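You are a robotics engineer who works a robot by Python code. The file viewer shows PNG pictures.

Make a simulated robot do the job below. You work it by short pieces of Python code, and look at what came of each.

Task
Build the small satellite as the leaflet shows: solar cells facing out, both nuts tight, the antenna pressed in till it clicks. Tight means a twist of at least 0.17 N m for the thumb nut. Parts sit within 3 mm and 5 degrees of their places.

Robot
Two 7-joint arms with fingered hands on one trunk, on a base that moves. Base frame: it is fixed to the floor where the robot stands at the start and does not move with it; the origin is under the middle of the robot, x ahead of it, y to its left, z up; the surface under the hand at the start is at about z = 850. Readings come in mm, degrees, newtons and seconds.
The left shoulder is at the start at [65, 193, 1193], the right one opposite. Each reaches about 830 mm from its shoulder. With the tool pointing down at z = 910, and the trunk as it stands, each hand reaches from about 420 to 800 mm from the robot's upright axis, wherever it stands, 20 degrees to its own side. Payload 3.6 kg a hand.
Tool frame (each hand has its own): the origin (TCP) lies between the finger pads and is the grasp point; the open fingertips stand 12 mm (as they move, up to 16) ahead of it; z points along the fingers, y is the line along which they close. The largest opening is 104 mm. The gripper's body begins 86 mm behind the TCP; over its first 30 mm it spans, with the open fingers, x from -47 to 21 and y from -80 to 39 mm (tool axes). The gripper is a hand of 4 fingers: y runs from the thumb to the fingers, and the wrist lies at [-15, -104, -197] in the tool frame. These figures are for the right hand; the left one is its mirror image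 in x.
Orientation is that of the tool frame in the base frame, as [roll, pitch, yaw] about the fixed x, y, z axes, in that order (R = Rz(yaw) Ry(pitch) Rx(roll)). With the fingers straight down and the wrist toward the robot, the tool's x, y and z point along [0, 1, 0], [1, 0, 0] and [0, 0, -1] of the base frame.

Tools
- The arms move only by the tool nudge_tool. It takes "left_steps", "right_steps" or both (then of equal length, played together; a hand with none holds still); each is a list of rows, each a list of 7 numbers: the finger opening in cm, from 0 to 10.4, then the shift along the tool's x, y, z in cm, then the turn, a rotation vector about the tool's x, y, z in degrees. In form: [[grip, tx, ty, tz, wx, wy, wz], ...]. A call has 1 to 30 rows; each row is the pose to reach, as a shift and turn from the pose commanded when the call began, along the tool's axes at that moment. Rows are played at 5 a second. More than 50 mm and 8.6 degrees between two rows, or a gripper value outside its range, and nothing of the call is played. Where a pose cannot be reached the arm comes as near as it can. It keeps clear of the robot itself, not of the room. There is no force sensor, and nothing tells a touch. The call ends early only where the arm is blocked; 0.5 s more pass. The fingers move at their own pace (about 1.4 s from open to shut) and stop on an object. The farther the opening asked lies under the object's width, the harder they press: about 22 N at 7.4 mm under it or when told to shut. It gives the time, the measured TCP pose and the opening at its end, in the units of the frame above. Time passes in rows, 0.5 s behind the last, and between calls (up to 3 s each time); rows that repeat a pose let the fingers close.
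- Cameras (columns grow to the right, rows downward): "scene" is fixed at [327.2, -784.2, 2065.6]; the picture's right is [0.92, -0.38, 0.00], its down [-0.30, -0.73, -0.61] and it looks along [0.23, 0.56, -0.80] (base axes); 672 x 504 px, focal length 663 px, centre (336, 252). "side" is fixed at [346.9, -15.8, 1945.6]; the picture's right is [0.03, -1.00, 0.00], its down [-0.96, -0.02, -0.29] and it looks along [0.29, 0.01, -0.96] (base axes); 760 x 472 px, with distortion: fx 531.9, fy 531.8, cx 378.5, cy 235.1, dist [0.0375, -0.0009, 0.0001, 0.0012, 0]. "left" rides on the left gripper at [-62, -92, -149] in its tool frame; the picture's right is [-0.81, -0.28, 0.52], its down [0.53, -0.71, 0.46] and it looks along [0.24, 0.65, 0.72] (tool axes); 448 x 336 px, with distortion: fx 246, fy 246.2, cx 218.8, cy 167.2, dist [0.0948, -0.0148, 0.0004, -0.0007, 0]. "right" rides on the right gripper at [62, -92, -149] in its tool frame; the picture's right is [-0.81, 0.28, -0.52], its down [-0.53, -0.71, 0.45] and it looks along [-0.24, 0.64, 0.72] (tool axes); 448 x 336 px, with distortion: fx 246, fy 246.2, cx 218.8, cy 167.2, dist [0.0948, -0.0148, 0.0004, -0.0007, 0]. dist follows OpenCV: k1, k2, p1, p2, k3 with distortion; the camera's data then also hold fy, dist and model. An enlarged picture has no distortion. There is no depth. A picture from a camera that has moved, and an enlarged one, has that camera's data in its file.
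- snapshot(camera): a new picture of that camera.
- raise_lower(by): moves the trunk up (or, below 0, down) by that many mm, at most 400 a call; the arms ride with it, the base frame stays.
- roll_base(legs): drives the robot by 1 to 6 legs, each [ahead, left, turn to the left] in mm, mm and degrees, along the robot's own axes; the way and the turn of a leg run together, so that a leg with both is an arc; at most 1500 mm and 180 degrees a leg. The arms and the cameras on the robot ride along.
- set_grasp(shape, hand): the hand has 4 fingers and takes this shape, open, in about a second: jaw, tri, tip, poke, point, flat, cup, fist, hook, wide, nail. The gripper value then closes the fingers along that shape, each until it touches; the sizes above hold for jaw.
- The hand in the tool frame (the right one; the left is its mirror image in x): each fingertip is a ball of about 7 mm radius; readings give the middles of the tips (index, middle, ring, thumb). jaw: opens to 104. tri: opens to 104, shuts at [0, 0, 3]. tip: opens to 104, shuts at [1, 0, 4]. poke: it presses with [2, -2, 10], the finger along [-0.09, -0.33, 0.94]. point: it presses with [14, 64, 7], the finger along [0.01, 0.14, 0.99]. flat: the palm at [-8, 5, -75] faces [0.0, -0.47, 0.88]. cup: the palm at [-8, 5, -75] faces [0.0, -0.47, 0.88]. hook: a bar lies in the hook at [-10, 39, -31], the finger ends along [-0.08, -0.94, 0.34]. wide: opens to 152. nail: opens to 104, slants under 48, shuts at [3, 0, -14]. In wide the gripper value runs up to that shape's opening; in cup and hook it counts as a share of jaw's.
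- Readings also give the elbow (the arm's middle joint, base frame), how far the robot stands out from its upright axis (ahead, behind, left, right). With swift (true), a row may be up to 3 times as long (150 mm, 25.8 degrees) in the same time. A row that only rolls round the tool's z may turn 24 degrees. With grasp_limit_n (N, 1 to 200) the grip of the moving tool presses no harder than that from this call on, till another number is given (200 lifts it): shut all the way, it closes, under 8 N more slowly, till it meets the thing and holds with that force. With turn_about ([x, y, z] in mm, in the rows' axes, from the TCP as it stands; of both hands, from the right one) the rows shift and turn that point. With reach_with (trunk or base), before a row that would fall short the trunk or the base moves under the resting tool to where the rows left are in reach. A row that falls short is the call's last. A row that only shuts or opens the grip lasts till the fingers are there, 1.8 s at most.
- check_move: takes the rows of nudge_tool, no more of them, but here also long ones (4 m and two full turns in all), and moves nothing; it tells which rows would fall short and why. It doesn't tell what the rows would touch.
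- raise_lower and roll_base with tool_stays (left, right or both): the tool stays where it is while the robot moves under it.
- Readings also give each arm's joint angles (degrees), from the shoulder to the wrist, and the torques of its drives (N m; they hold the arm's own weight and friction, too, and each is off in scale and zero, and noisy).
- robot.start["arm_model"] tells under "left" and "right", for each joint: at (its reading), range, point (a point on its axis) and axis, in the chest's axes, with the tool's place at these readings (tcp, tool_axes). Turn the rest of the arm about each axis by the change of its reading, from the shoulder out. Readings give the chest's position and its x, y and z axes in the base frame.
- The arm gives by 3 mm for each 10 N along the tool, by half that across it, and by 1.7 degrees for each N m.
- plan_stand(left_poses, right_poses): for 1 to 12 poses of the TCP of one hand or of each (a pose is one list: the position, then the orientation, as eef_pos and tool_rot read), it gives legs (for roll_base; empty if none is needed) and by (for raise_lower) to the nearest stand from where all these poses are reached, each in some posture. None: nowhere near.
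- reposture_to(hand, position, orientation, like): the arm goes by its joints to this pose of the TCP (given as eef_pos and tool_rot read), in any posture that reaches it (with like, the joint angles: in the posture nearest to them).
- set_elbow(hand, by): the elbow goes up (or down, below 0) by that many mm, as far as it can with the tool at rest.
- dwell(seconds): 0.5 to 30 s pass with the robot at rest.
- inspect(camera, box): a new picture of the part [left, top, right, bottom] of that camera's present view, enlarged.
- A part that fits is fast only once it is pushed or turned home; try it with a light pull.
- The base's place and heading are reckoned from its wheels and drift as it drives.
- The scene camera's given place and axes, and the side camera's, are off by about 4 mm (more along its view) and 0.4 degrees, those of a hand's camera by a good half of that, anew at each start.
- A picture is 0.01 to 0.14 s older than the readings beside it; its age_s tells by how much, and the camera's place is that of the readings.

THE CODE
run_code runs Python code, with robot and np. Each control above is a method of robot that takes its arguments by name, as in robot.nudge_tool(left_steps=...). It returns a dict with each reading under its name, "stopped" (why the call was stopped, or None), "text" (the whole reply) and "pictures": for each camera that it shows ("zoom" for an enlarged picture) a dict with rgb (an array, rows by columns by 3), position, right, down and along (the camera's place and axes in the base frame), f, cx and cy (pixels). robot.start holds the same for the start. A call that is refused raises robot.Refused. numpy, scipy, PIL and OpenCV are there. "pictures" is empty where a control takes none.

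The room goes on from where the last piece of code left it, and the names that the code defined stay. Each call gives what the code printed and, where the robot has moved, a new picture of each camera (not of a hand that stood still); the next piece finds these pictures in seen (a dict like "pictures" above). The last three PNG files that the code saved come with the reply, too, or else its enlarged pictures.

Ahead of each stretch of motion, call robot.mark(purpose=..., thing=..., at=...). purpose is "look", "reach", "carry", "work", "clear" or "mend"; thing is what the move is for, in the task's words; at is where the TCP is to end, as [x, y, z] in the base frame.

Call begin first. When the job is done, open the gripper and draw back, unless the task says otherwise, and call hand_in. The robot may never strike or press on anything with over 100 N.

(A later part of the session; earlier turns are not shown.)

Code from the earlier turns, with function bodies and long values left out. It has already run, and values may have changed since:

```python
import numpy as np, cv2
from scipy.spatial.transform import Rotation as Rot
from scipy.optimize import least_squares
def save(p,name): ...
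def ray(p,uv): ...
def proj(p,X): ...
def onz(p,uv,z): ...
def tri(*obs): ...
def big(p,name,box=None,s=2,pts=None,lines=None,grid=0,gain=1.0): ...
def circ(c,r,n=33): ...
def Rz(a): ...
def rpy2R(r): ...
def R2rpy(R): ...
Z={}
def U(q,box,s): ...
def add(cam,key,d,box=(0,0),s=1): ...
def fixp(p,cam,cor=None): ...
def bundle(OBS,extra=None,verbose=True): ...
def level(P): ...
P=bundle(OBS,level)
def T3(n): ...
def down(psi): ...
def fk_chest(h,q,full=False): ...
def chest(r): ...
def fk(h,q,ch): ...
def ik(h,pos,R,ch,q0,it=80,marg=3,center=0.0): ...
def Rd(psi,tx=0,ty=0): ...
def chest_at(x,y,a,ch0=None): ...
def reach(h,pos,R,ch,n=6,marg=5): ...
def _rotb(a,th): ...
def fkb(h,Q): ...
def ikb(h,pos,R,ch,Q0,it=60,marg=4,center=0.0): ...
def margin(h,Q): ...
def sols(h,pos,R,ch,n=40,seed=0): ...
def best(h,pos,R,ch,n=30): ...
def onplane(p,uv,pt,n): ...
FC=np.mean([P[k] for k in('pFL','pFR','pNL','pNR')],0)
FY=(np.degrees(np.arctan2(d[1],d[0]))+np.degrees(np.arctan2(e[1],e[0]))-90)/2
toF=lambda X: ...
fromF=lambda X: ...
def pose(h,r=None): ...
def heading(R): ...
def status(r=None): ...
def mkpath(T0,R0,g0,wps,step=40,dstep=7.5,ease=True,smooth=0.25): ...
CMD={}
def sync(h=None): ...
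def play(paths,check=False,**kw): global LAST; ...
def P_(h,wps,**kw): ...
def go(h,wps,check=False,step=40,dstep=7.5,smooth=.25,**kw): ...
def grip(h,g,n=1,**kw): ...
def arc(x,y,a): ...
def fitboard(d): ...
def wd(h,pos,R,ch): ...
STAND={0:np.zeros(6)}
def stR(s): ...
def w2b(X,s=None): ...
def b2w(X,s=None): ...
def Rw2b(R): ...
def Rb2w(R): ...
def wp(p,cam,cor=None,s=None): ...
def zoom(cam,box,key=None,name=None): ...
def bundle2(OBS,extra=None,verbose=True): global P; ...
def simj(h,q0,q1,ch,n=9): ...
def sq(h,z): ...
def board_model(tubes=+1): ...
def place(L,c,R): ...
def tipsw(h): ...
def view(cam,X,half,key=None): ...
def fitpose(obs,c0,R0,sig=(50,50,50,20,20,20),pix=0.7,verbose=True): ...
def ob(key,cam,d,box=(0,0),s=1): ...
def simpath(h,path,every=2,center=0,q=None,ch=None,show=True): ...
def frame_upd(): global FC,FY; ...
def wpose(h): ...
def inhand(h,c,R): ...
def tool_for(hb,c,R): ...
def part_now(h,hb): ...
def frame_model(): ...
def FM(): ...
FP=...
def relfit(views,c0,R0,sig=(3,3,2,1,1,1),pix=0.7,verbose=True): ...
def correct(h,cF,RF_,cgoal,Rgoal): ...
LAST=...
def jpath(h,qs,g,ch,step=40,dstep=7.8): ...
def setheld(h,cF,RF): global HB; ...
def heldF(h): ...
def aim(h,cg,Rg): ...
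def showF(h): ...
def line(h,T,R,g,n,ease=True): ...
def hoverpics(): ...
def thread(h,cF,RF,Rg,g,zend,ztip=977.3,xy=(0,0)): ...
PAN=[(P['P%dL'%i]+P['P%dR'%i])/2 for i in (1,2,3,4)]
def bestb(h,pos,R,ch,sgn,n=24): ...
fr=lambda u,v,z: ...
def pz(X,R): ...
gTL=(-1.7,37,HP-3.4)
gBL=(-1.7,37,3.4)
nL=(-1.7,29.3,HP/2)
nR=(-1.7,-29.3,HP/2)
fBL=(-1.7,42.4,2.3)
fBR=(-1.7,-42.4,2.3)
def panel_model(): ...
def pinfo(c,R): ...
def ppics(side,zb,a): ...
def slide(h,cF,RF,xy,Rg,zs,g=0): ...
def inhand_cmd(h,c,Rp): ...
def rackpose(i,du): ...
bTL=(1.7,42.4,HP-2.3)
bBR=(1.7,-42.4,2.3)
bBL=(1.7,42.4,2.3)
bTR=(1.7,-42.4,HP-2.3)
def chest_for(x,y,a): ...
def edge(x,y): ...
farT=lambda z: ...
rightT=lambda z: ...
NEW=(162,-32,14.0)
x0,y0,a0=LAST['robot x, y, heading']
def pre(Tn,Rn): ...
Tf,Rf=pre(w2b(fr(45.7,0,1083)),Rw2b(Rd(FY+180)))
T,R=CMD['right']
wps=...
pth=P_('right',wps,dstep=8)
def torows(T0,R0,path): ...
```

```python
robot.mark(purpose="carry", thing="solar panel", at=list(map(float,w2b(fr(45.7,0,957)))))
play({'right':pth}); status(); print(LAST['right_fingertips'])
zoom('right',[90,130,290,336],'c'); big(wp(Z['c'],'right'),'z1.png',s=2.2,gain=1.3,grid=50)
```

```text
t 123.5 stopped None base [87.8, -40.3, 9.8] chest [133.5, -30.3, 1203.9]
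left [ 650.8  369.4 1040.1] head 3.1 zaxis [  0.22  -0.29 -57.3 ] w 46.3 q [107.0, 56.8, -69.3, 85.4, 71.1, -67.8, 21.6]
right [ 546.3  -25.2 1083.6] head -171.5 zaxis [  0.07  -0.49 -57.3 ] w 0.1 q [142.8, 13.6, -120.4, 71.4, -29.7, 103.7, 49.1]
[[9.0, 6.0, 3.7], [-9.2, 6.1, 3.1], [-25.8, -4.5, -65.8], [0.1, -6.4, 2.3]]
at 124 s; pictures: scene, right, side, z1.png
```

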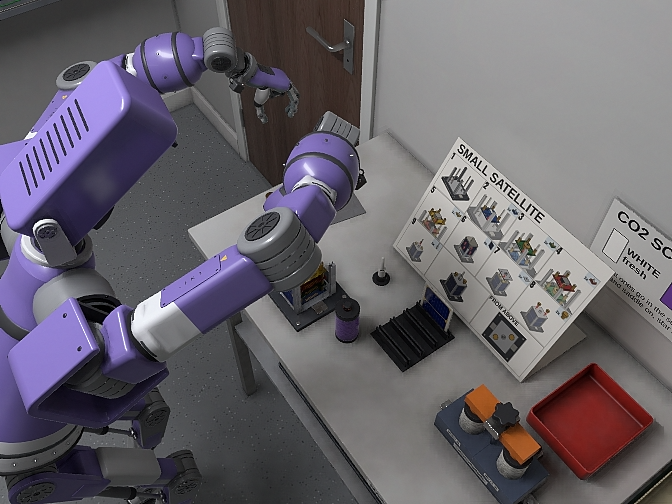

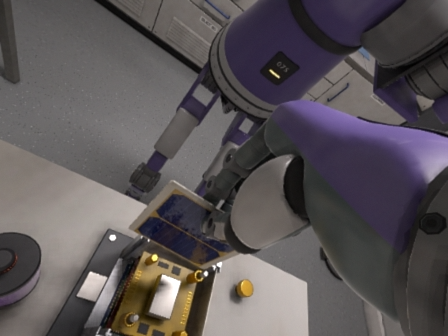

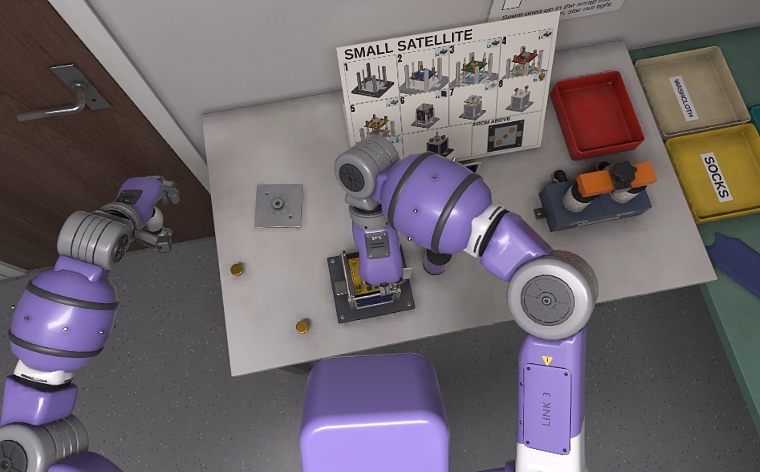

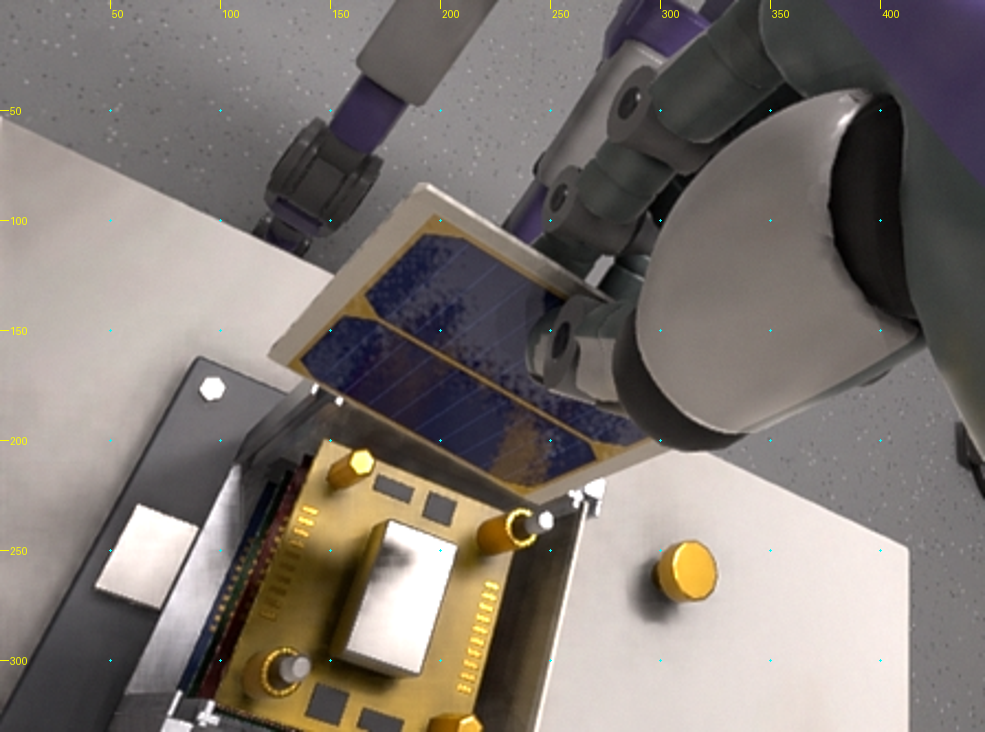

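```python
LAST=robot.roll_base(legs=[arc(*NEW)]); sync(); status()
STAND[3]=STAND[2].copy(); CUR=3
zoom('right',[30,130,290,336],'d'); big(wp(Z['d'],'right'),'z1.png',s=2.6,gain=1.3,grid=50,lines=FM())
zoom('right',[0,0,448,336],'e')
```

```text
t 124.9 stopped None base [157.2, -31.6, 14.1] chest [206.1, -18.6, 1203.7]
left [ 692.6  420.  1039.2] head 7.2 zaxis [ -0.2   -0.03 -57.3 ] w 46.3 q [107.1, 56.7, -69.4, 85.2, 71.0, -68.1, 21.5]
right [ 615.9   19.2 1082.9] head -167.6 zaxis [ -0.25  -0.26 -57.3 ] w 0.4 q [142.7, 13.8, -120.3, 71.2, -29.5, 103.7, 49.2]
at 125 s; pictures: scene, right, left, side, z1.png
```

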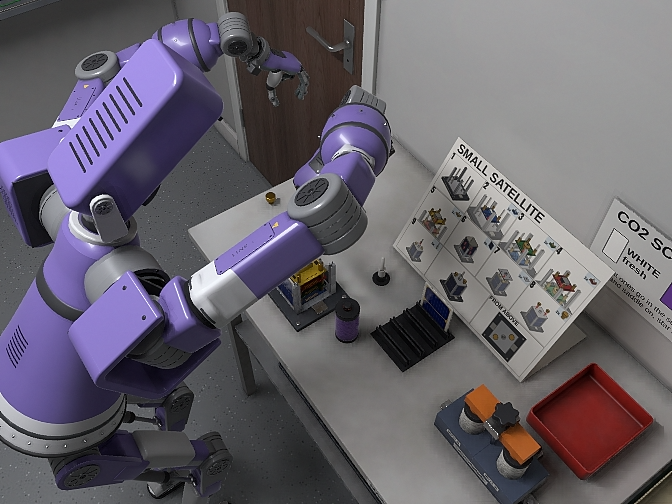

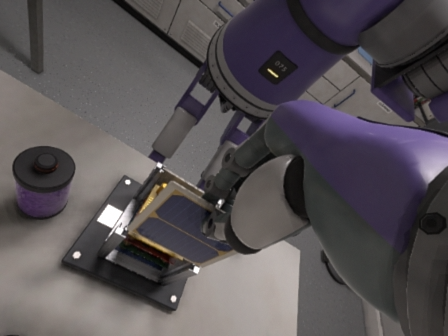

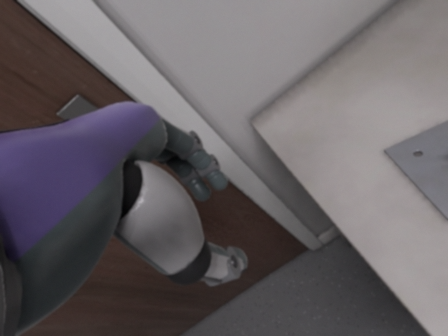

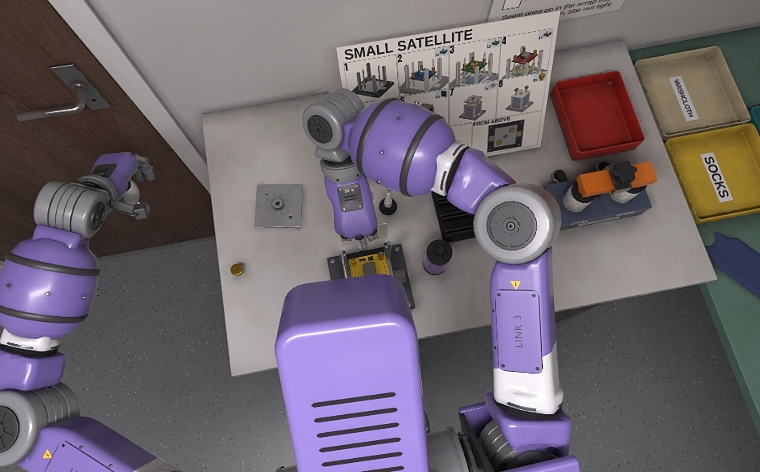

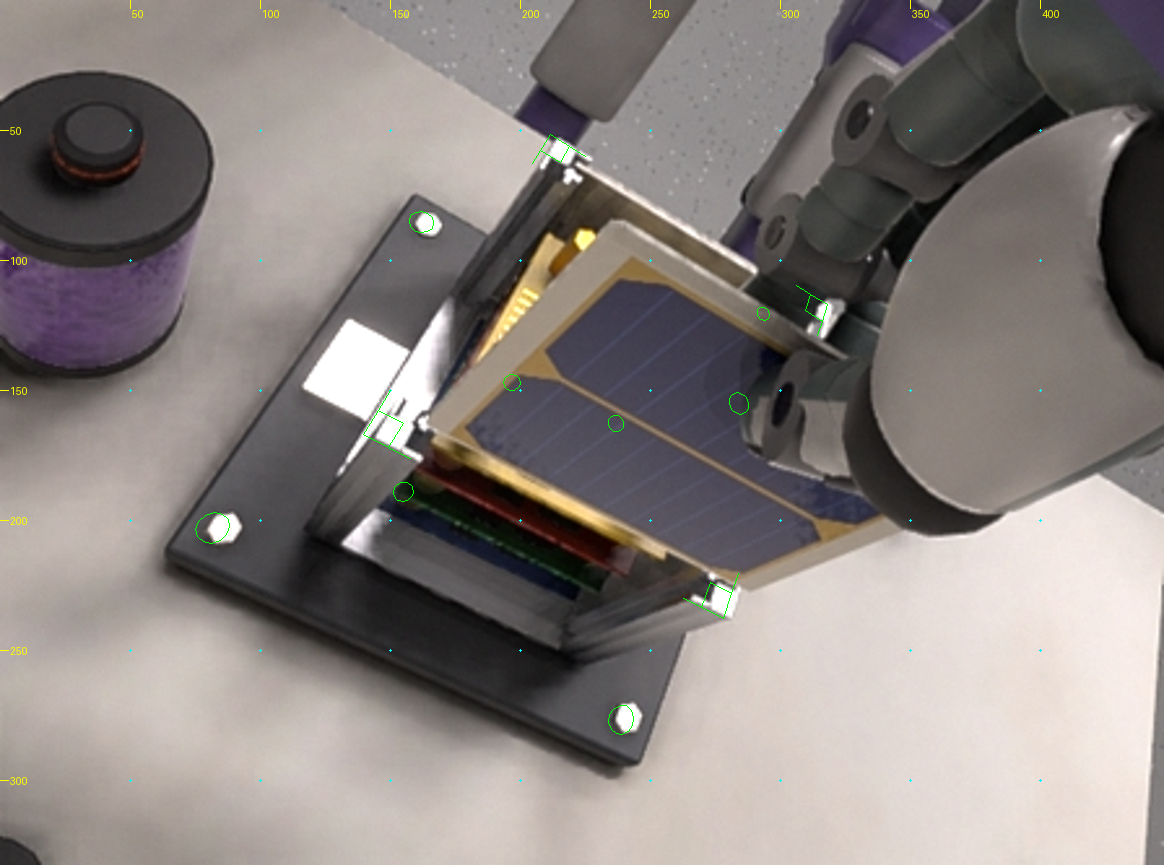

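```python
zoom('right',[105,160,255,285],'f'); big(wp(Z['f'],'right'),'z1.png',s=2.8,gain=0.95,grid=50)
view('scene',fr(45,0,985),90,'b'); big(wp(Z['b'],'scene'),'z2.png',s=1.6,gain=1.3,grid=50,lines=FM())
view('side',fr(45,0,1000),80,'a'); big(wp(Z['a'],'side'),'z3.png',s=1.6,gain=1.2,grid=50,lines=FM())
```

```text
at 125 s; pictures: z1.png, z2.png, z3.png
```

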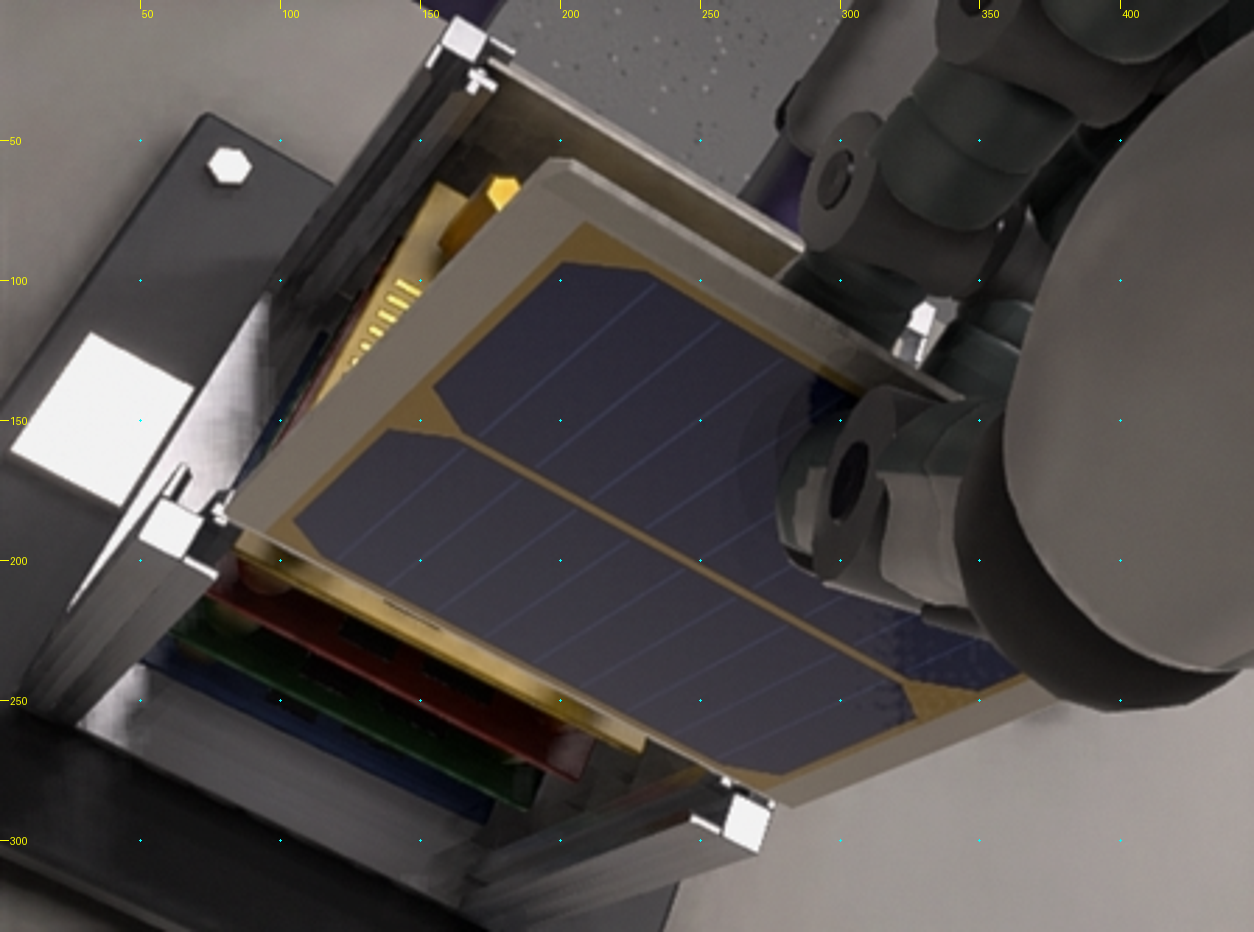

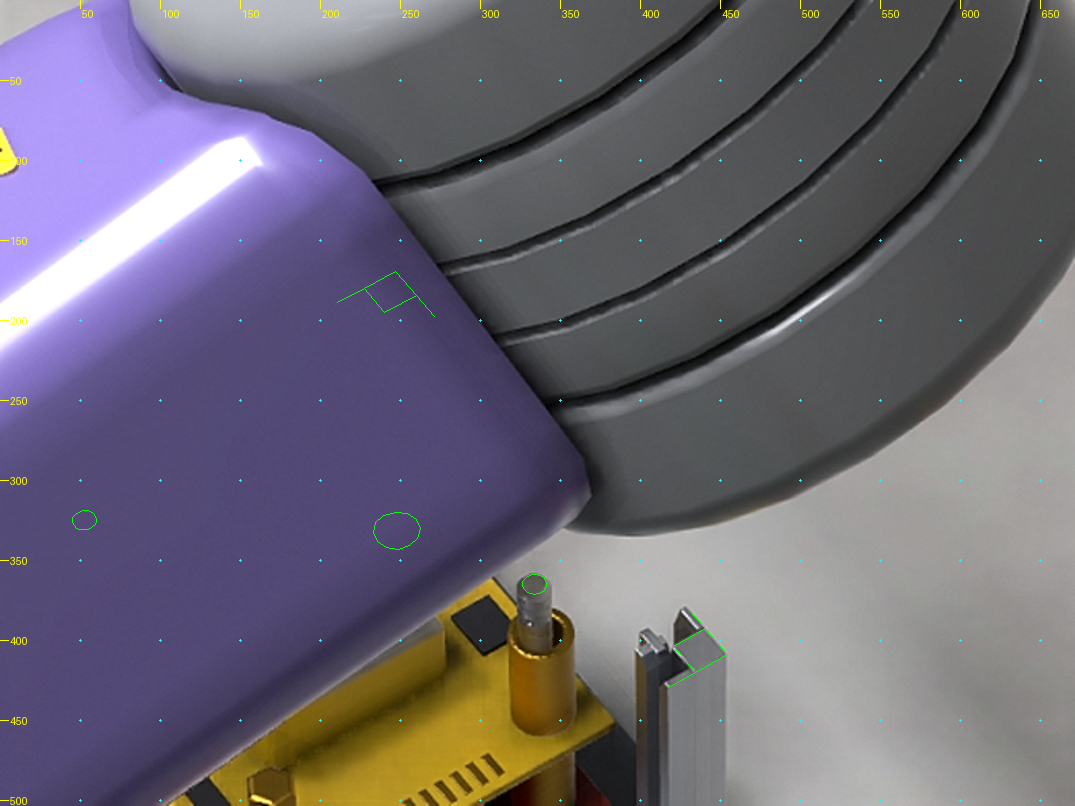

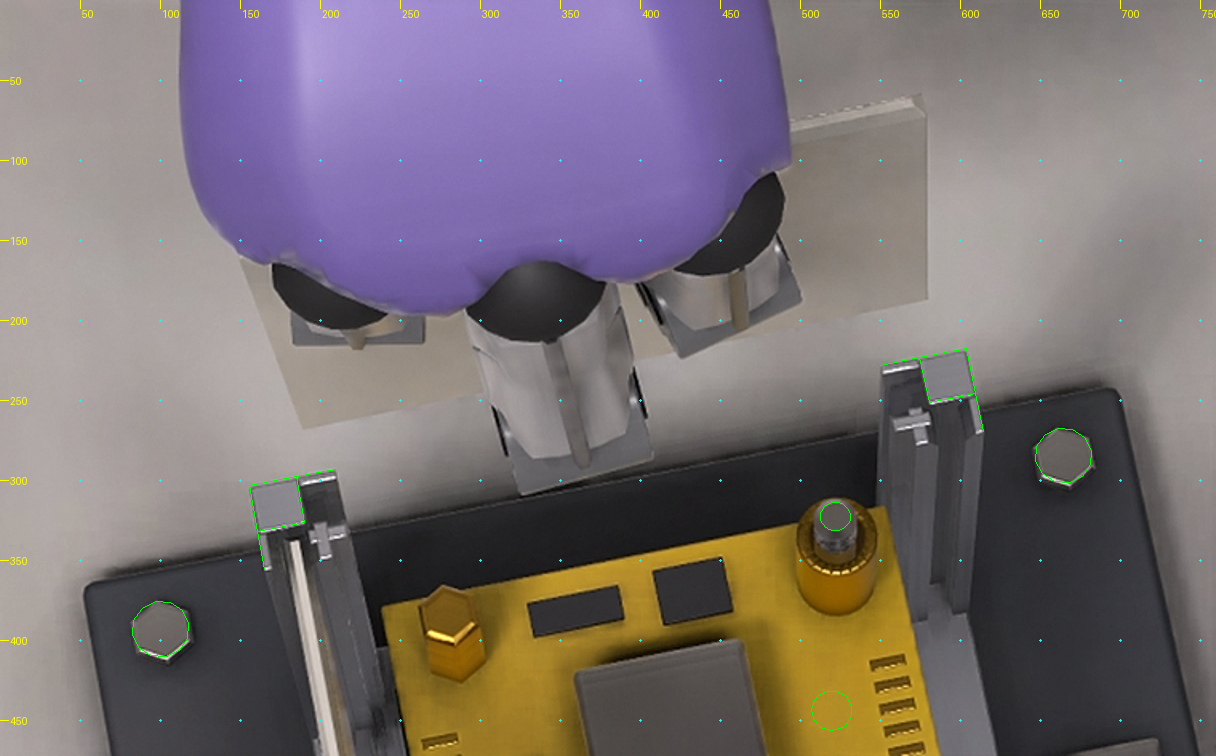

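```python
def fitstand(items,k=None):
    k=CUR if k is None else k; s0=STAND[k].copy()
    def res(x):
        r=[]
        for key,cam,box,s,d in items:
            p=wp(Z[key],cam,s=s0+x)
            X=np.array([fr(*FP[n]) if n in FP else P[n] for n in d]); uv=np.array([U(q,box,s) for q in d.values()])
            r.append(((proj(p,X)-uv)/.7).ravel())
        r.append(x/np.array([10,10,1,.1,.1,.5])); return np.concatenate(r)
    o=least_squares(res,np.zeros(6),loss='soft_l1'); STAND[k]=s0+o.x; print('stand',STAND[k],'delta',o.x,'res',np.round(o.fun[:-6]*.7,1))
print(fr(0,0,965.4),FC)
fitstand([('d','right',(0,0),2.6,{'bNR':(427,223),'bFR':(224,528),'bFL':(628,718),'pNR':(562,151),'pFR':(391,430),'pFL':(724,603)}),
          ('f','right',(0,0),2.8,{'pNR':(465,39),'pFR':(172,530),'pFL':(746,824),'bNR':(229,166)})])
HB=(np.array([0,0,90.2]),Rd(0).T)
c0,R0=part_now('right',HB); print((c0-FC)@Rz(FY),R2rpy(Rz(FY).T@R0))
V=[('f','right',(0,0),2.8,[('pNR',(465,39)),('pFR',(172,530)),('pFL',(746,824)),('bNR',(229,166))],[(gTL,(586,223)),(gBL,(268,529)),(nL,(462,437)),(nR,(905,683)),(fBL,(226,517)),(fBR,(793,807))]),
   ('d','right',(0,0),2.6,[('bFR',(224,528)),('bFL',(628,718))],[]),
   ('a','side',(0,0),1.6,[('pFL',(277,505)),('pFR',(947,376)),('rA',(835,515))],[(bBL,(927,299)),(bBR,(302,429)),(bTL,(926,114))])]
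cF,RF=relfit(V,c0,R0,sig=(6,3,2,3,5,6)); pinfo(cF,RF)
```

```text
[574.18   5.66 965.99] [574.18   5.66   0.59]
stand [-1.69  3.6  -0.36 -0.04  0.01  0.06] delta [-1.65  2.11 -1.04 -0.03  0.03  0.05] res [ 0.5  0.5 -0.4  0.3  0.   0.4  0.3  0.2  1.4  0.5  0.1 -0.8 -0.3 -0.2 -0.8 -0.7  0.2  0.2 -0.  -0.2]
[ 44.04  -0.15 992.49] [  0.17  -0.28 179.75]
  f right [0.2 0.8 0.3 0.1 1.  0.4 0.9 0.9 1.7 0.8]
  d right [0.4 0.3]
  a side [0.6 0.4 1.1 0.3 0.5 0.2]
part in frame [ 50.62  -1.48 992.62] rpy [   1.53    2.43 -179.39] | shift vs prediction [ 6.58 -1.33  0.13 -1.36 -2.72  0.83] sd [0.15 0.13 0.38 0.1  0.12 0.13]
bottom ends [ 51.02 -43.46 993.75] [ 50.22  40.51 991.5 ] top [  46.47    1.08 1089.7 ]
at 125 s; pictures: none, as the robot has not moved
```

```python
Rg=Rz(180)
T1,R1=correct('right',cF,RF,(45.7,0,977),Rg); T2,R2=correct('right',cF,RF,(45.7,0,969.5),Rg)
go('right',[(T1,R1,0,10),(T2,R2,0,6)]); status()
zoom('right',[105,160,255,285],'f'); big(wp(Z['f'],'right'),'z1.png',s=2.8,gain=0.95,grid=50)
view('side',fr(45,0,985),70,'a'); big(wp(Z['a'],'side'),'z3.png',s=1.6,gain=1.2,grid=50)
view('scene',fr(45,-30,975),70,'b'); big(wp(Z['b'],'scene'),'z2.png',s=1.6,gain=1.3,grid=50)
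```

```text
t 126.0 stopped None base [157.5, -31.6, 14.1] chest [204.5, -19.6, 1204.3]
left [ 691.6  420.4 1038.6] head 7.2 zaxis [ -0.1   -0.01 -57.3 ] w 46.3 q [107.1, 56.7, -69.4, 85.2, 71.0, -68.1, 21.4]
right [ 614.    17.6 1061.4] head -168.1 zaxis [ -2.61   0.78 -57.24] w 0.4 q [139.5, 14.4, -120.5, 70.8, -29.6, 102.6, 48.0]
at 126 s; pictures: scene, right, side, z1.png, z3.png, z2.png
```

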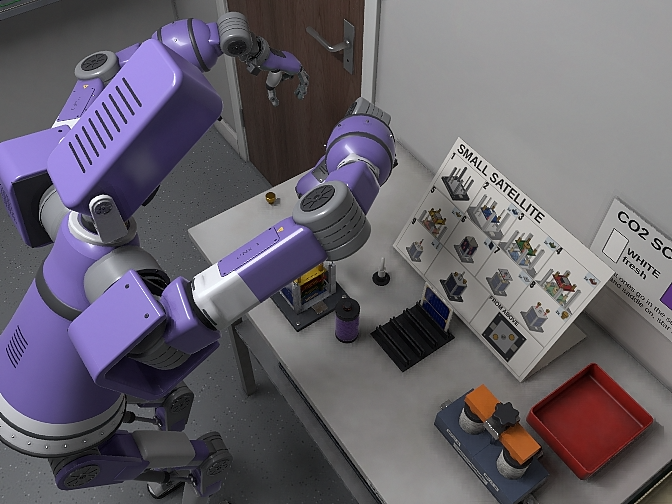

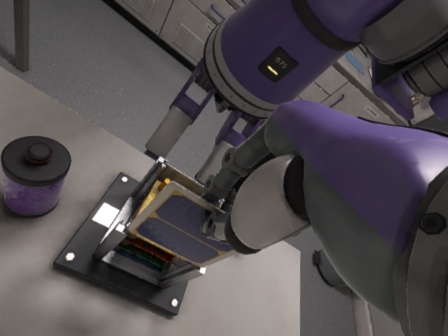

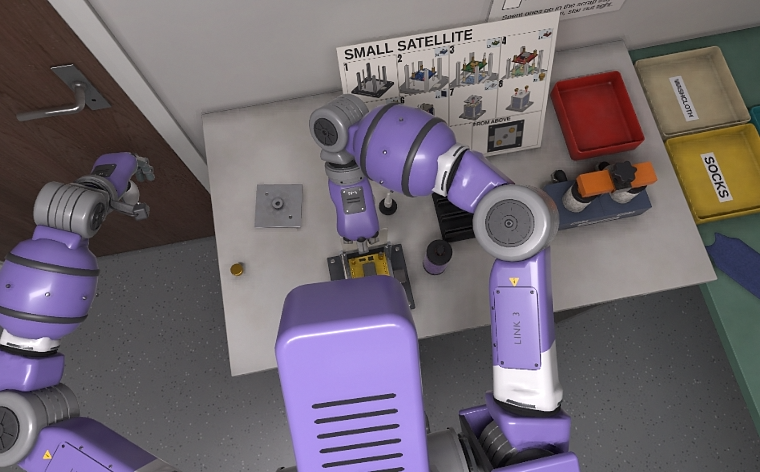

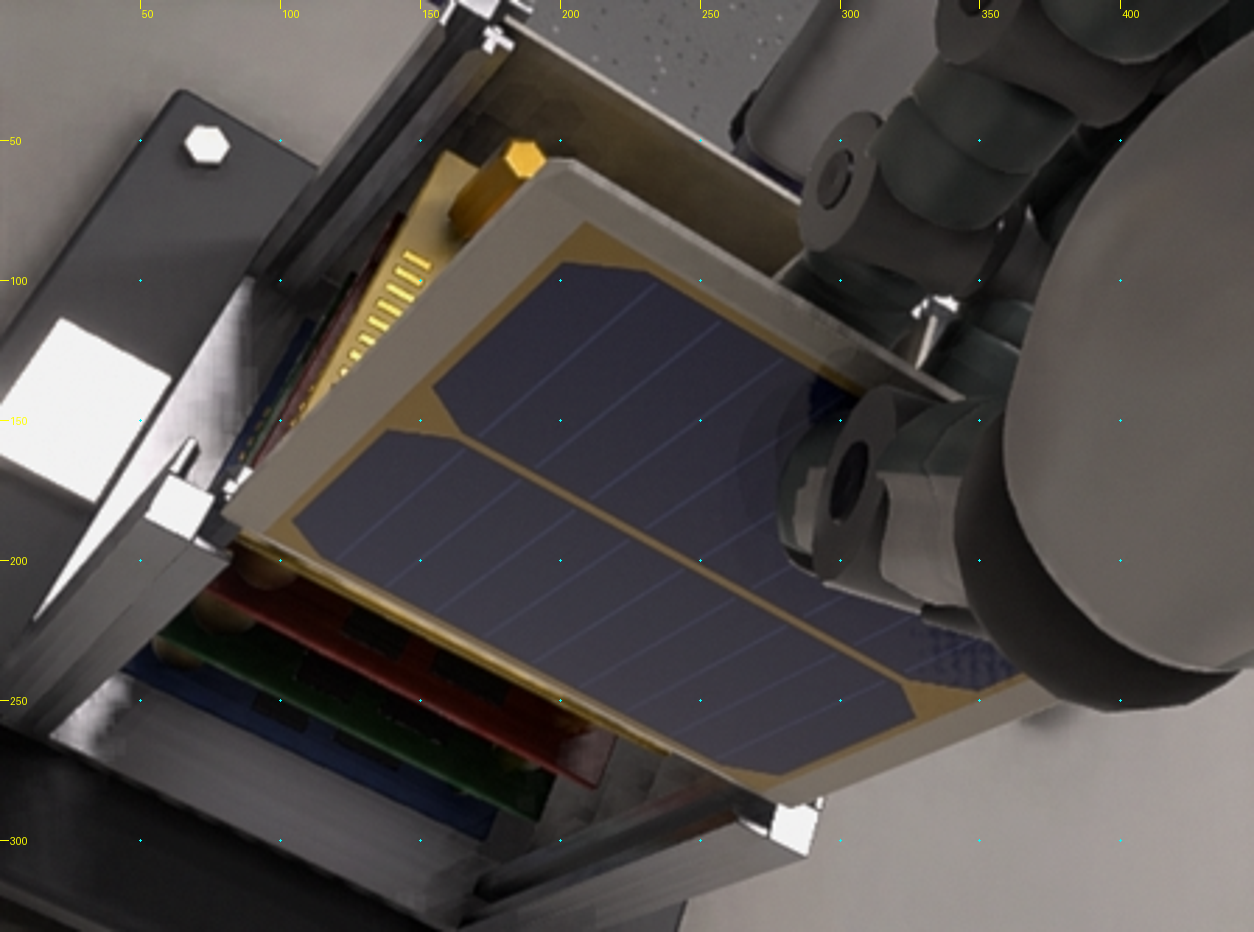

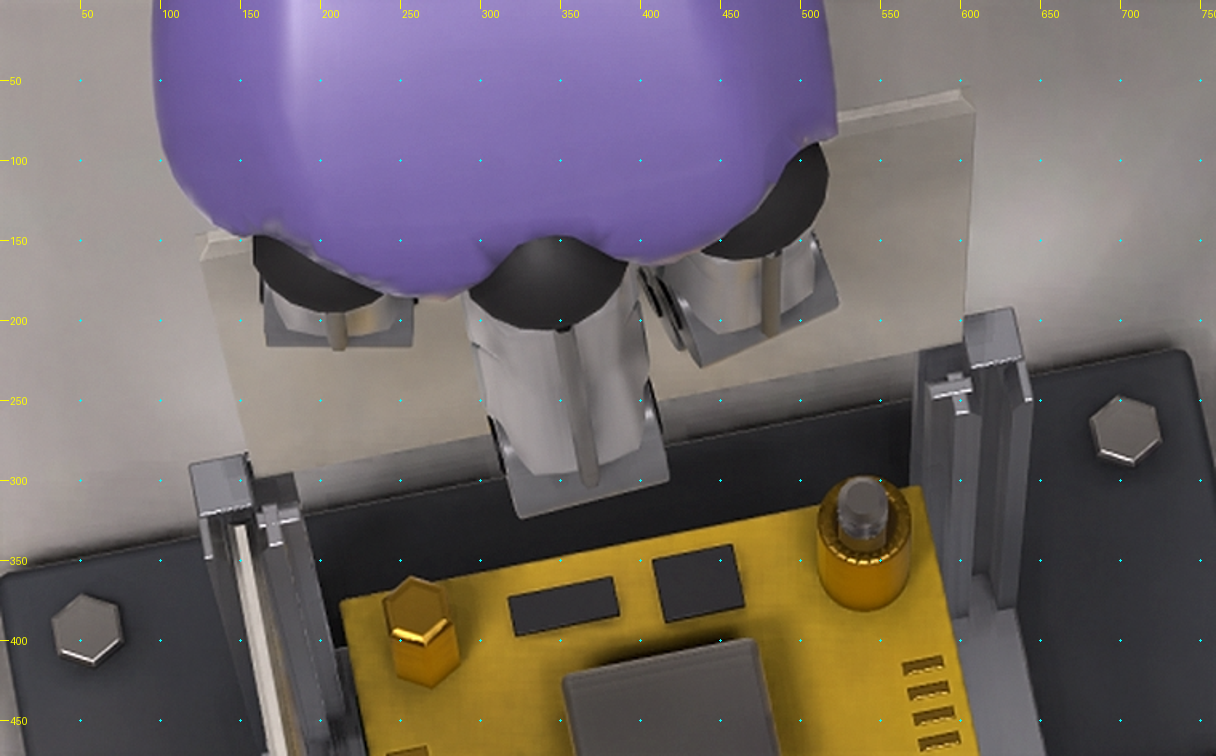

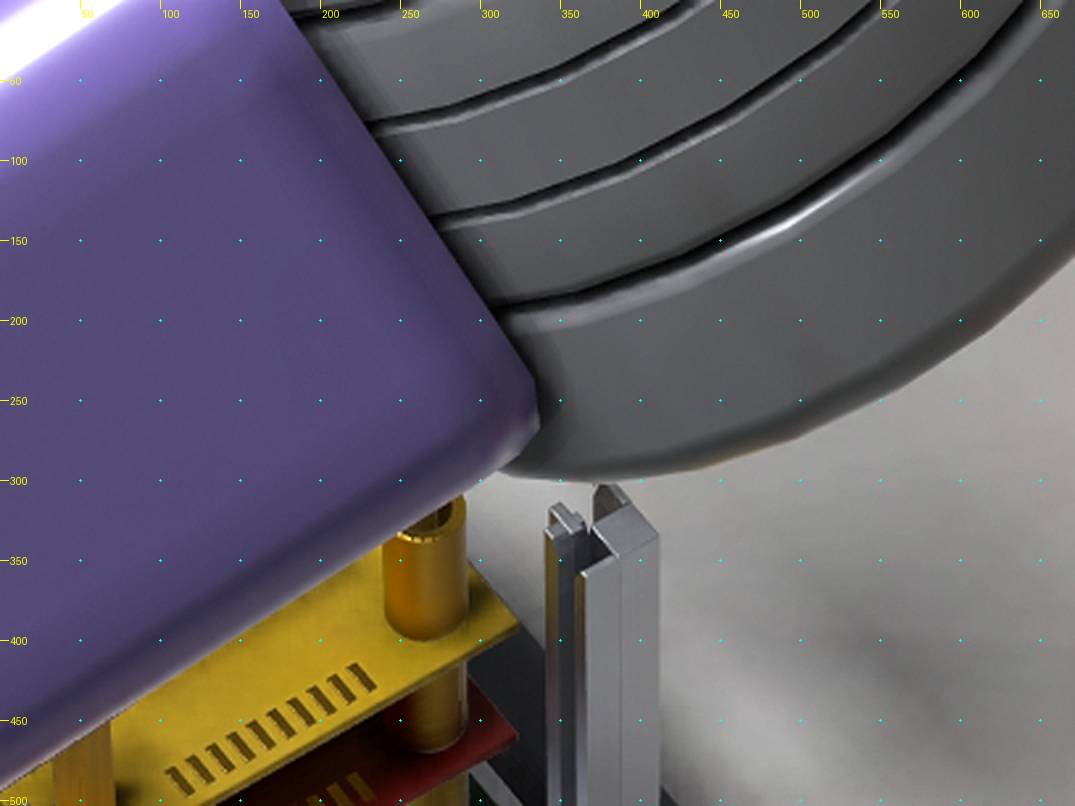

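```python
V=[('f','right',(0,0),2.8,[('pFR',(179,505)),('pFL',(795,826)),('bNR',(207,145))],[(gTL,(586,223)),(gBL,(268,529)),(nL,(462,437)),(nR,(905,683)),(fBL,(226,517)),(fBR,(793,807))]),
   ('a','side',(0,0),1.6,[('pFL',(221,486)),('pFR',(993,339)),('rA',(863,497))],[(bBL,(964,343)),(bBR,(251,478)),(bTL,(974,112)),(bTR,(200,262))])]
cF,RF=relfit(V,fr(45.7,0,969.5),Rz(FY)@Rg,sig=(2,2,2,1,1,1)); pinfo(cF,RF)
```

```text
f right [0.4 0.5 0.1 0.4 0.8 0.9 0.8 1.5 1.2]
  a side [0.6 1.1 1.8 2.  2.4 0.5 0.6]
part in frame [ 46.37   0.09 970.8 ] rpy [   0.11    0.49 -179.95] | shift vs prediction [ 0.67  0.09  1.3  -0.11 -0.49  0.05] sd [0.15 0.18 0.35 0.12 0.09 0.11]
bottom ends [ 46.41 -41.91 970.88] [ 46.34  42.09 970.72] top [  45.53    0.28 1067.99]
at 126 s; pictures: none, as the robot has not moved
```

```python
w=[(*correct('right',cF,RF,(45.7,0,z),Rg),0,st) for z,st in((967.5,3),(961,3),(949,6))]
go('right',w); status(); print(CMD['right'][0],LAST['right_fingertips'])
zoom('right',[105,160,255,285],'f'); big(wp(Z['f'],'right'),'z1.png',s=2.4,gain=0.95,grid=50)
view('side',fr(45,0,985),70,'a'); big(wp(Z['a'],'side'),'z3.png',s=1.4,gain=1.2,grid=50)
```

```text
t 127.7 stopped None base [157.5, -31.6, 14.1] chest [204.5, -19.6, 1204.2]
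left [ 691.6  420.5 1038.5] head 7.2 zaxis [ -0.1   -0.01 -57.3 ] w 46.3 q [107.1, 56.7, -69.4, 85.2, 71.0, -68.1, 21.4]
right [ 614.7   17.7 1037.8] head -168.1 zaxis [ -3.38   0.52 -57.2 ] w 0.4 q [137.2, 14.3, -121.0, 71.0, -30.8, 101.0, 47.4]
[ 615.18   17.84 1038.19] [[9.3, 5.2, 3.9], [-9.0, 6.1, 2.8], [-25.8, -4.5, -65.8], [-0.6, -7.1, 2.2]]
at 128 s; pictures: scene, right, side, z1.png, z3.png
```

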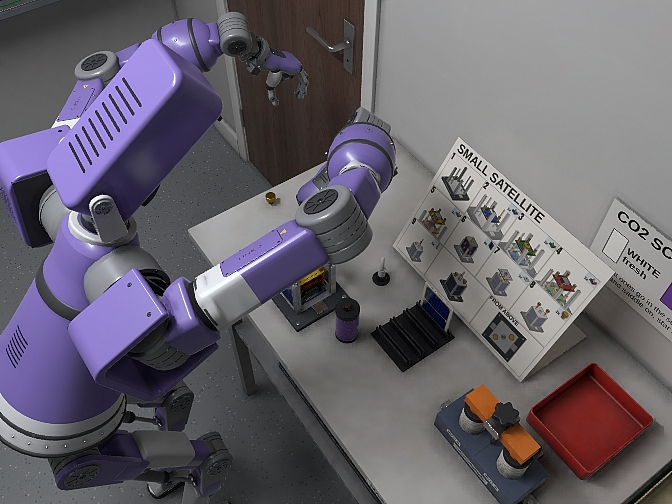

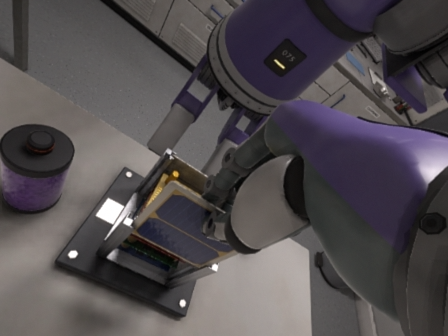

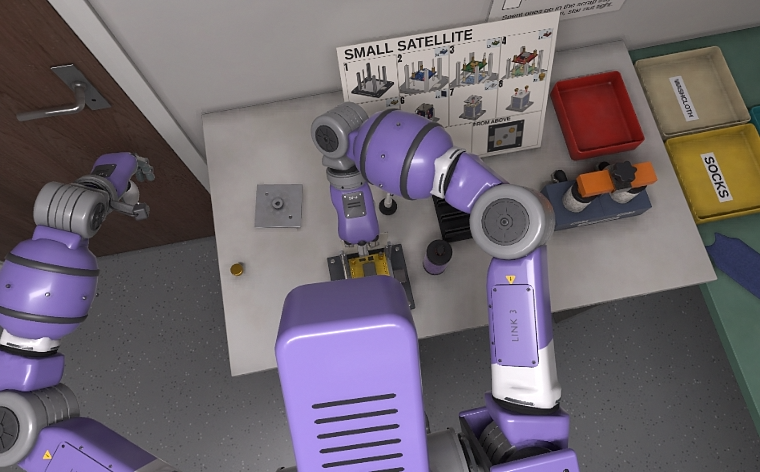

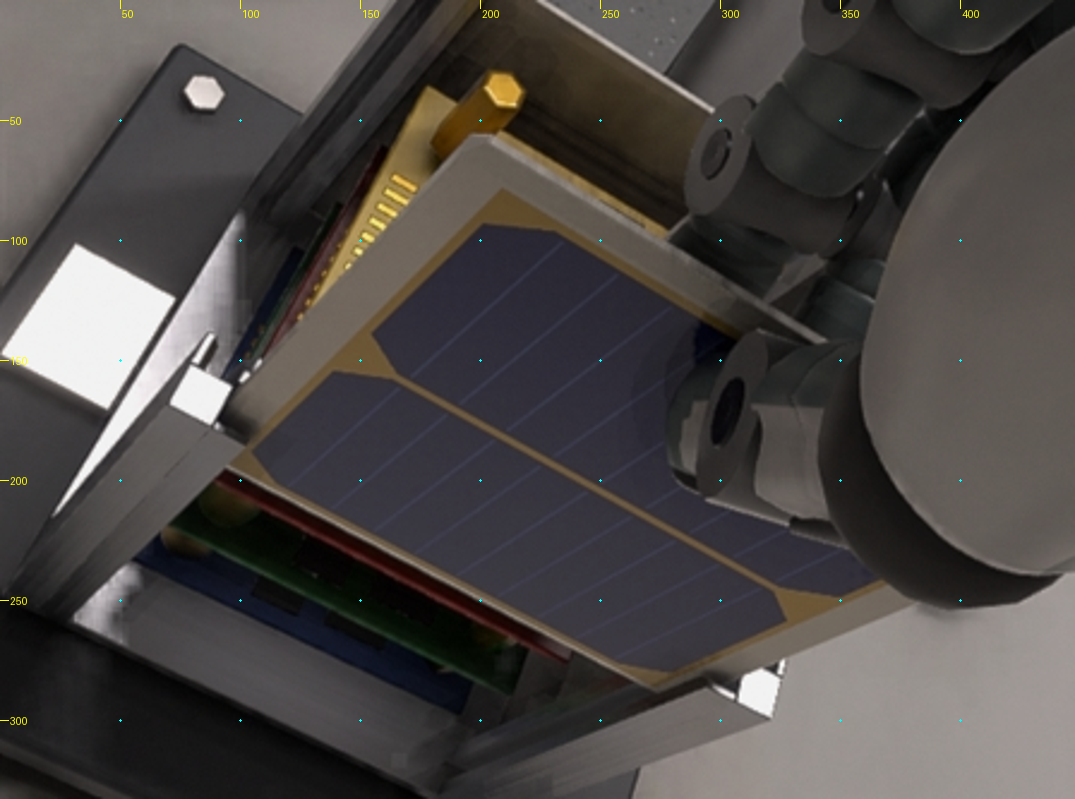

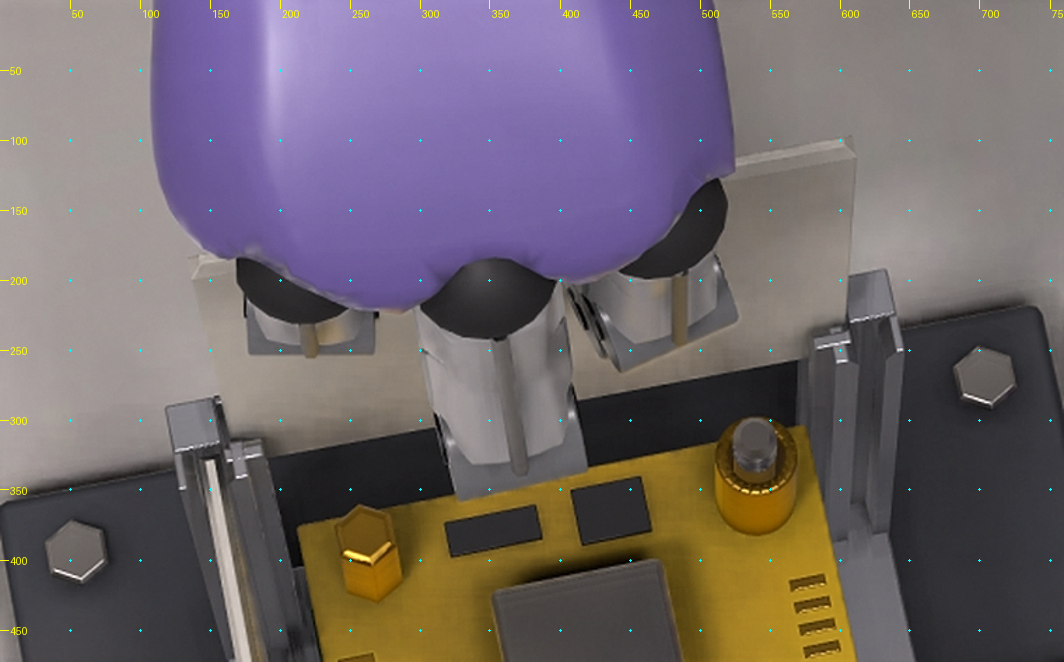

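```python
T,R=CMD['right']
go('right',[(T-[0,0,66],R,0,15),(T-[0,0,81.5],R,0,7)]); status(); print(LAST['right_fingertips'])
zoom('right',[90,140,280,320],'f'); big(wp(Z['f'],'right'),'z1.png',s=2.2,gain=1.1)
view('side',fr(45,0,965),70,'a'); big(wp(Z['a'],'side'),'z3.png',s=1.2,gain=1.2)
```

```text
t 129.6 stopped None base [157.5, -31.6, 14.1] chest [205.4, -20.1, 1203.7]
left [ 691.6  420.5 1038.5] head 7.2 zaxis [ -0.1   -0.01 -57.3 ] w 46.3 q [106.9, 56.6, -69.5, 85.2, 70.9, -67.9, 21.4]
right [616.   17.2 957.2] head -168.1 zaxis [ -3.38   0.52 -57.2 ] w 0.4 q [128.8, 13.2, -123.6, 70.2, -35.4, 93.8, 44.5]
[[9.3, 5.2, 3.9], [-9.0, 6.1, 2.8], [-25.8, -4.5, -65.8], [0.3, -7.5, 1.8]]
at 130 s; pictures: scene, right, side, z1.png, z3.png
```

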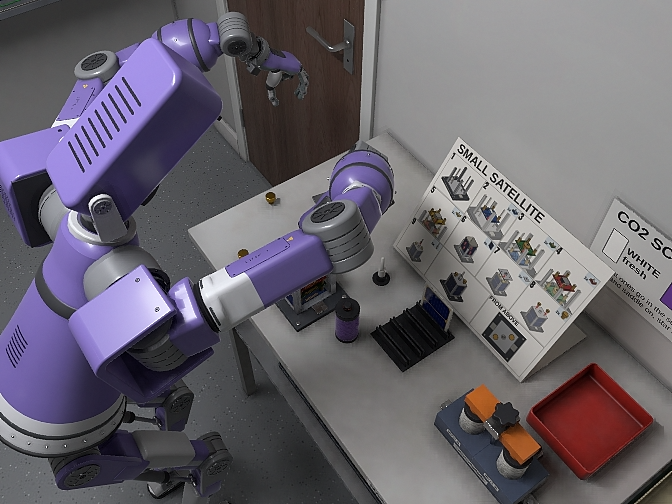

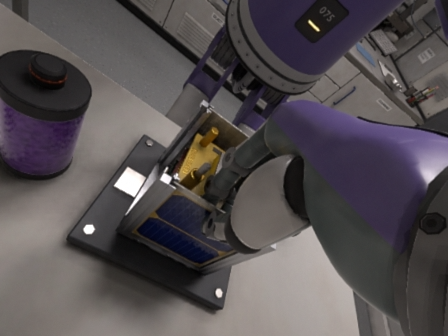

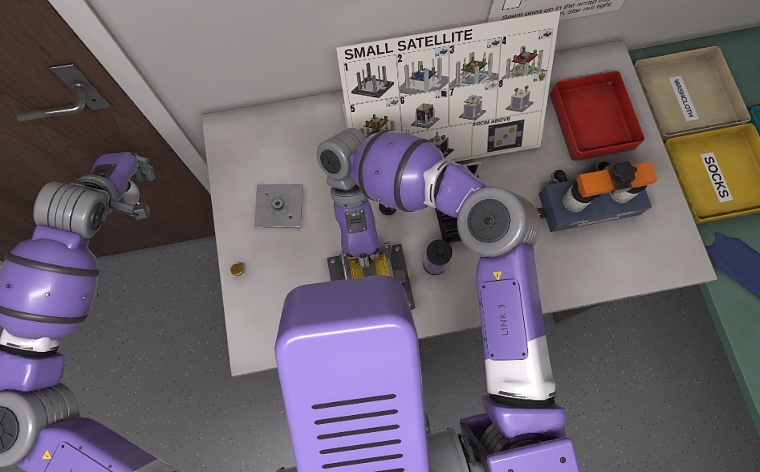

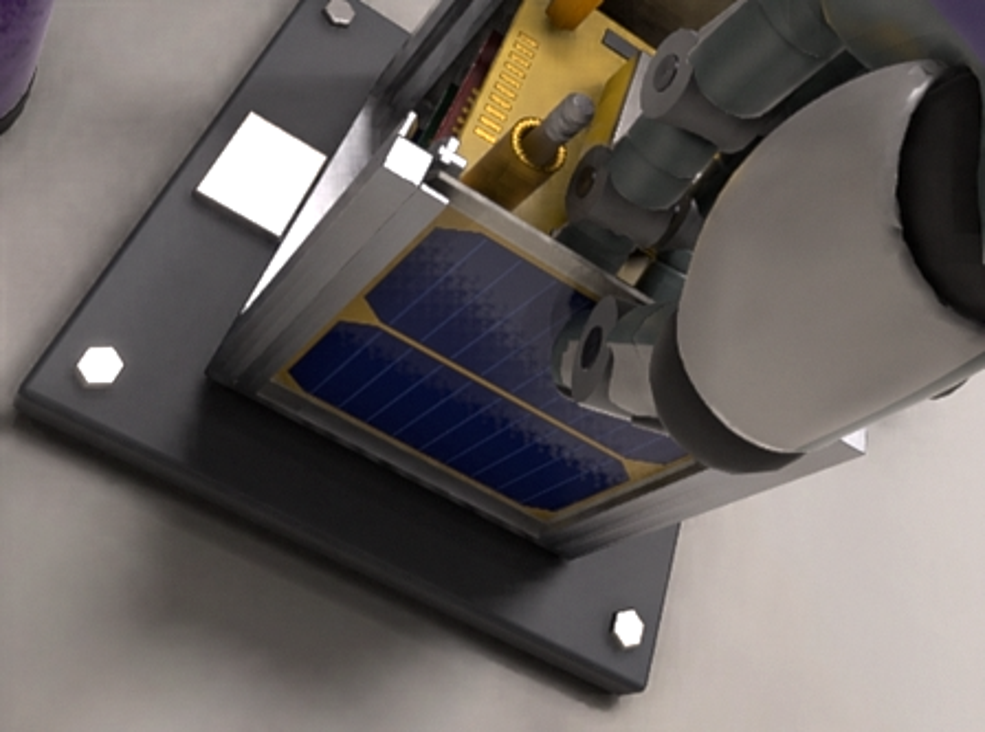

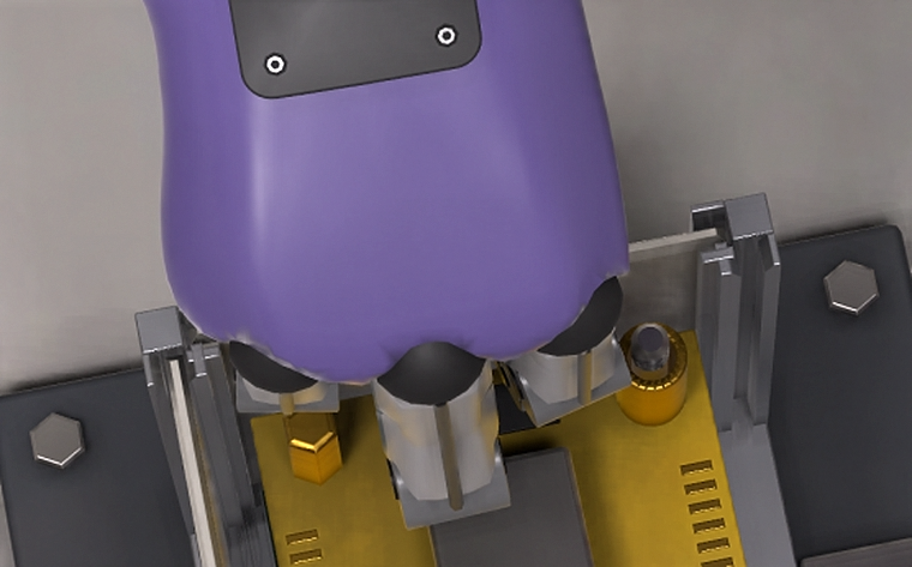

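```python
ch=chest(LAST); q=np.array(LAST['right_joint angles'])
T,R=CMD['right']
Ql,_=ikb('right',T+[0,0,70],R,ch,q,marg=1); print('lifted',Ql)
for nm,pos,a in(('hov',w2b(PAN[3]+[0,0,60]),12.5),('pick',w2b(PAN[3]-[0,0,7]),12.5),('rt',rightT(1065),103),('rt0',rightT(957),103)):
    Q=sols('right',pos,Rd(a),ch,60)
    seenq=[]
    for x in Q:
        if all(np.abs(x-y).max()>25 for y in seenq): seenq.append(x); print(nm,x.round(0),int(margin('right',x)),fk('right',x,ch)[2][3].round(0))
```

```text
lifted [[ 135.59   14.09 -120.97   70.71  -31.47  100.11   47.18]]
hov [105.  62. -73. 102.  62. -70.  42.] 42 [ 497. -417. 1171.]
hov [ 118.   63.  -90.  102. -114.   64. -134.] 37 [ 495. -420. 1202.]
hov [ 85.  56. -45. 102.  54. -81.  36.] 34 [ 499. -400. 1114.]
hov [-29. 124.  45. 102.  76. -46.  53.] 23 [ 493. -402. 1288.]
hov [ -24.  127.   37.  102. -102.   41. -125.] 19 [ 492. -391. 1309.]
hov [ 70.  39. -16. 102.  38. -96.  21.] 18 [ 503. -339. 1036.]
hov [  73.   -5.   25.  102.  -10. -109.  -26.] 6 [ 507. -130. 1004.]
hov [150. -22. 133. 102. -75. -47. -85.] 1 [ 496.  -46. 1344.]
hov [ 86. -22.  47. 102. 147. 100. 132.] 1 [ 506.  -44. 1065.]
hov [150. -22. 133. 102. 105.  47.  95.] 1 [ 496.  -46. 1344.]
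pick [ 88.  60. -63. 101.  53. -66.  42.] 43 [ 490. -414. 1124.]
pick [ 111.   63.  -94.  101. -121.   56. -130.] 42 [ 497. -418. 1180.]
pick [ 66.  47. -28. 101.  42. -81.  28.] 33 [ 480. -376. 1041.]
pick [-35. 127.  39. 101.  66. -37.  64.] 20 [ 509. -389. 1274.]
pick [ -32.  130.   33.  101. -113.   34. -114.] 17 [ 511. -379. 1289.]
pick [  61.    4.   17.  101.    3. -100.  -15.] 14 [ 473. -181.  958.]
pick [140. -22. 133. 101. -63. -47. -93.] 1 [ 517.  -41. 1299.]
pick [140. -22. 133. 101. 117.  47.  87.] 1 [ 517.  -41. 1299.]
pick [ 77. -22.  47. 101. 154.  93. 133.] 1 [ 483.  -50. 1025.]
rt [ 97.  52. -53. 117. 106. -81. -26.] 27 [ 523. -379. 1144.]
rt [127.  58. -91. 117. -61.  63. 146.] 25 [ 510. -399. 1232.]
rt [-35. 124.  67. 117. 129. -54. -41.] 22 [ 500. -396. 1283.]
rt [-16. 132.  43. 117. -34.  44. 125.] 14 [ 483. -374. 1347.]
rt0 [ 76.  51. -48. 118.  92. -77. -33.] 26 [ 496. -381. 1072.]
rt0 [102.  58. -81. 118. -77.  59. 144.] 26 [ 509. -401. 1155.]
rt0 [ 98.  58. -76. 118. 101. -62. -35.] 26 [ 507. -400. 1142.]
rt0 [ 79.  52. -52. 118. -86.  74. 147.] 25 [ 498. -386. 1085.]
rt0 [-42. 127.  54. 118. 122. -39. -47.] 20 [ 517. -384. 1258.]
rt0 [-30. 135.  38. 118. -40.  30. 120.] 12 [ 518. -357. 1307.]
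at 130 s; pictures: none, as the robot has not moved
```

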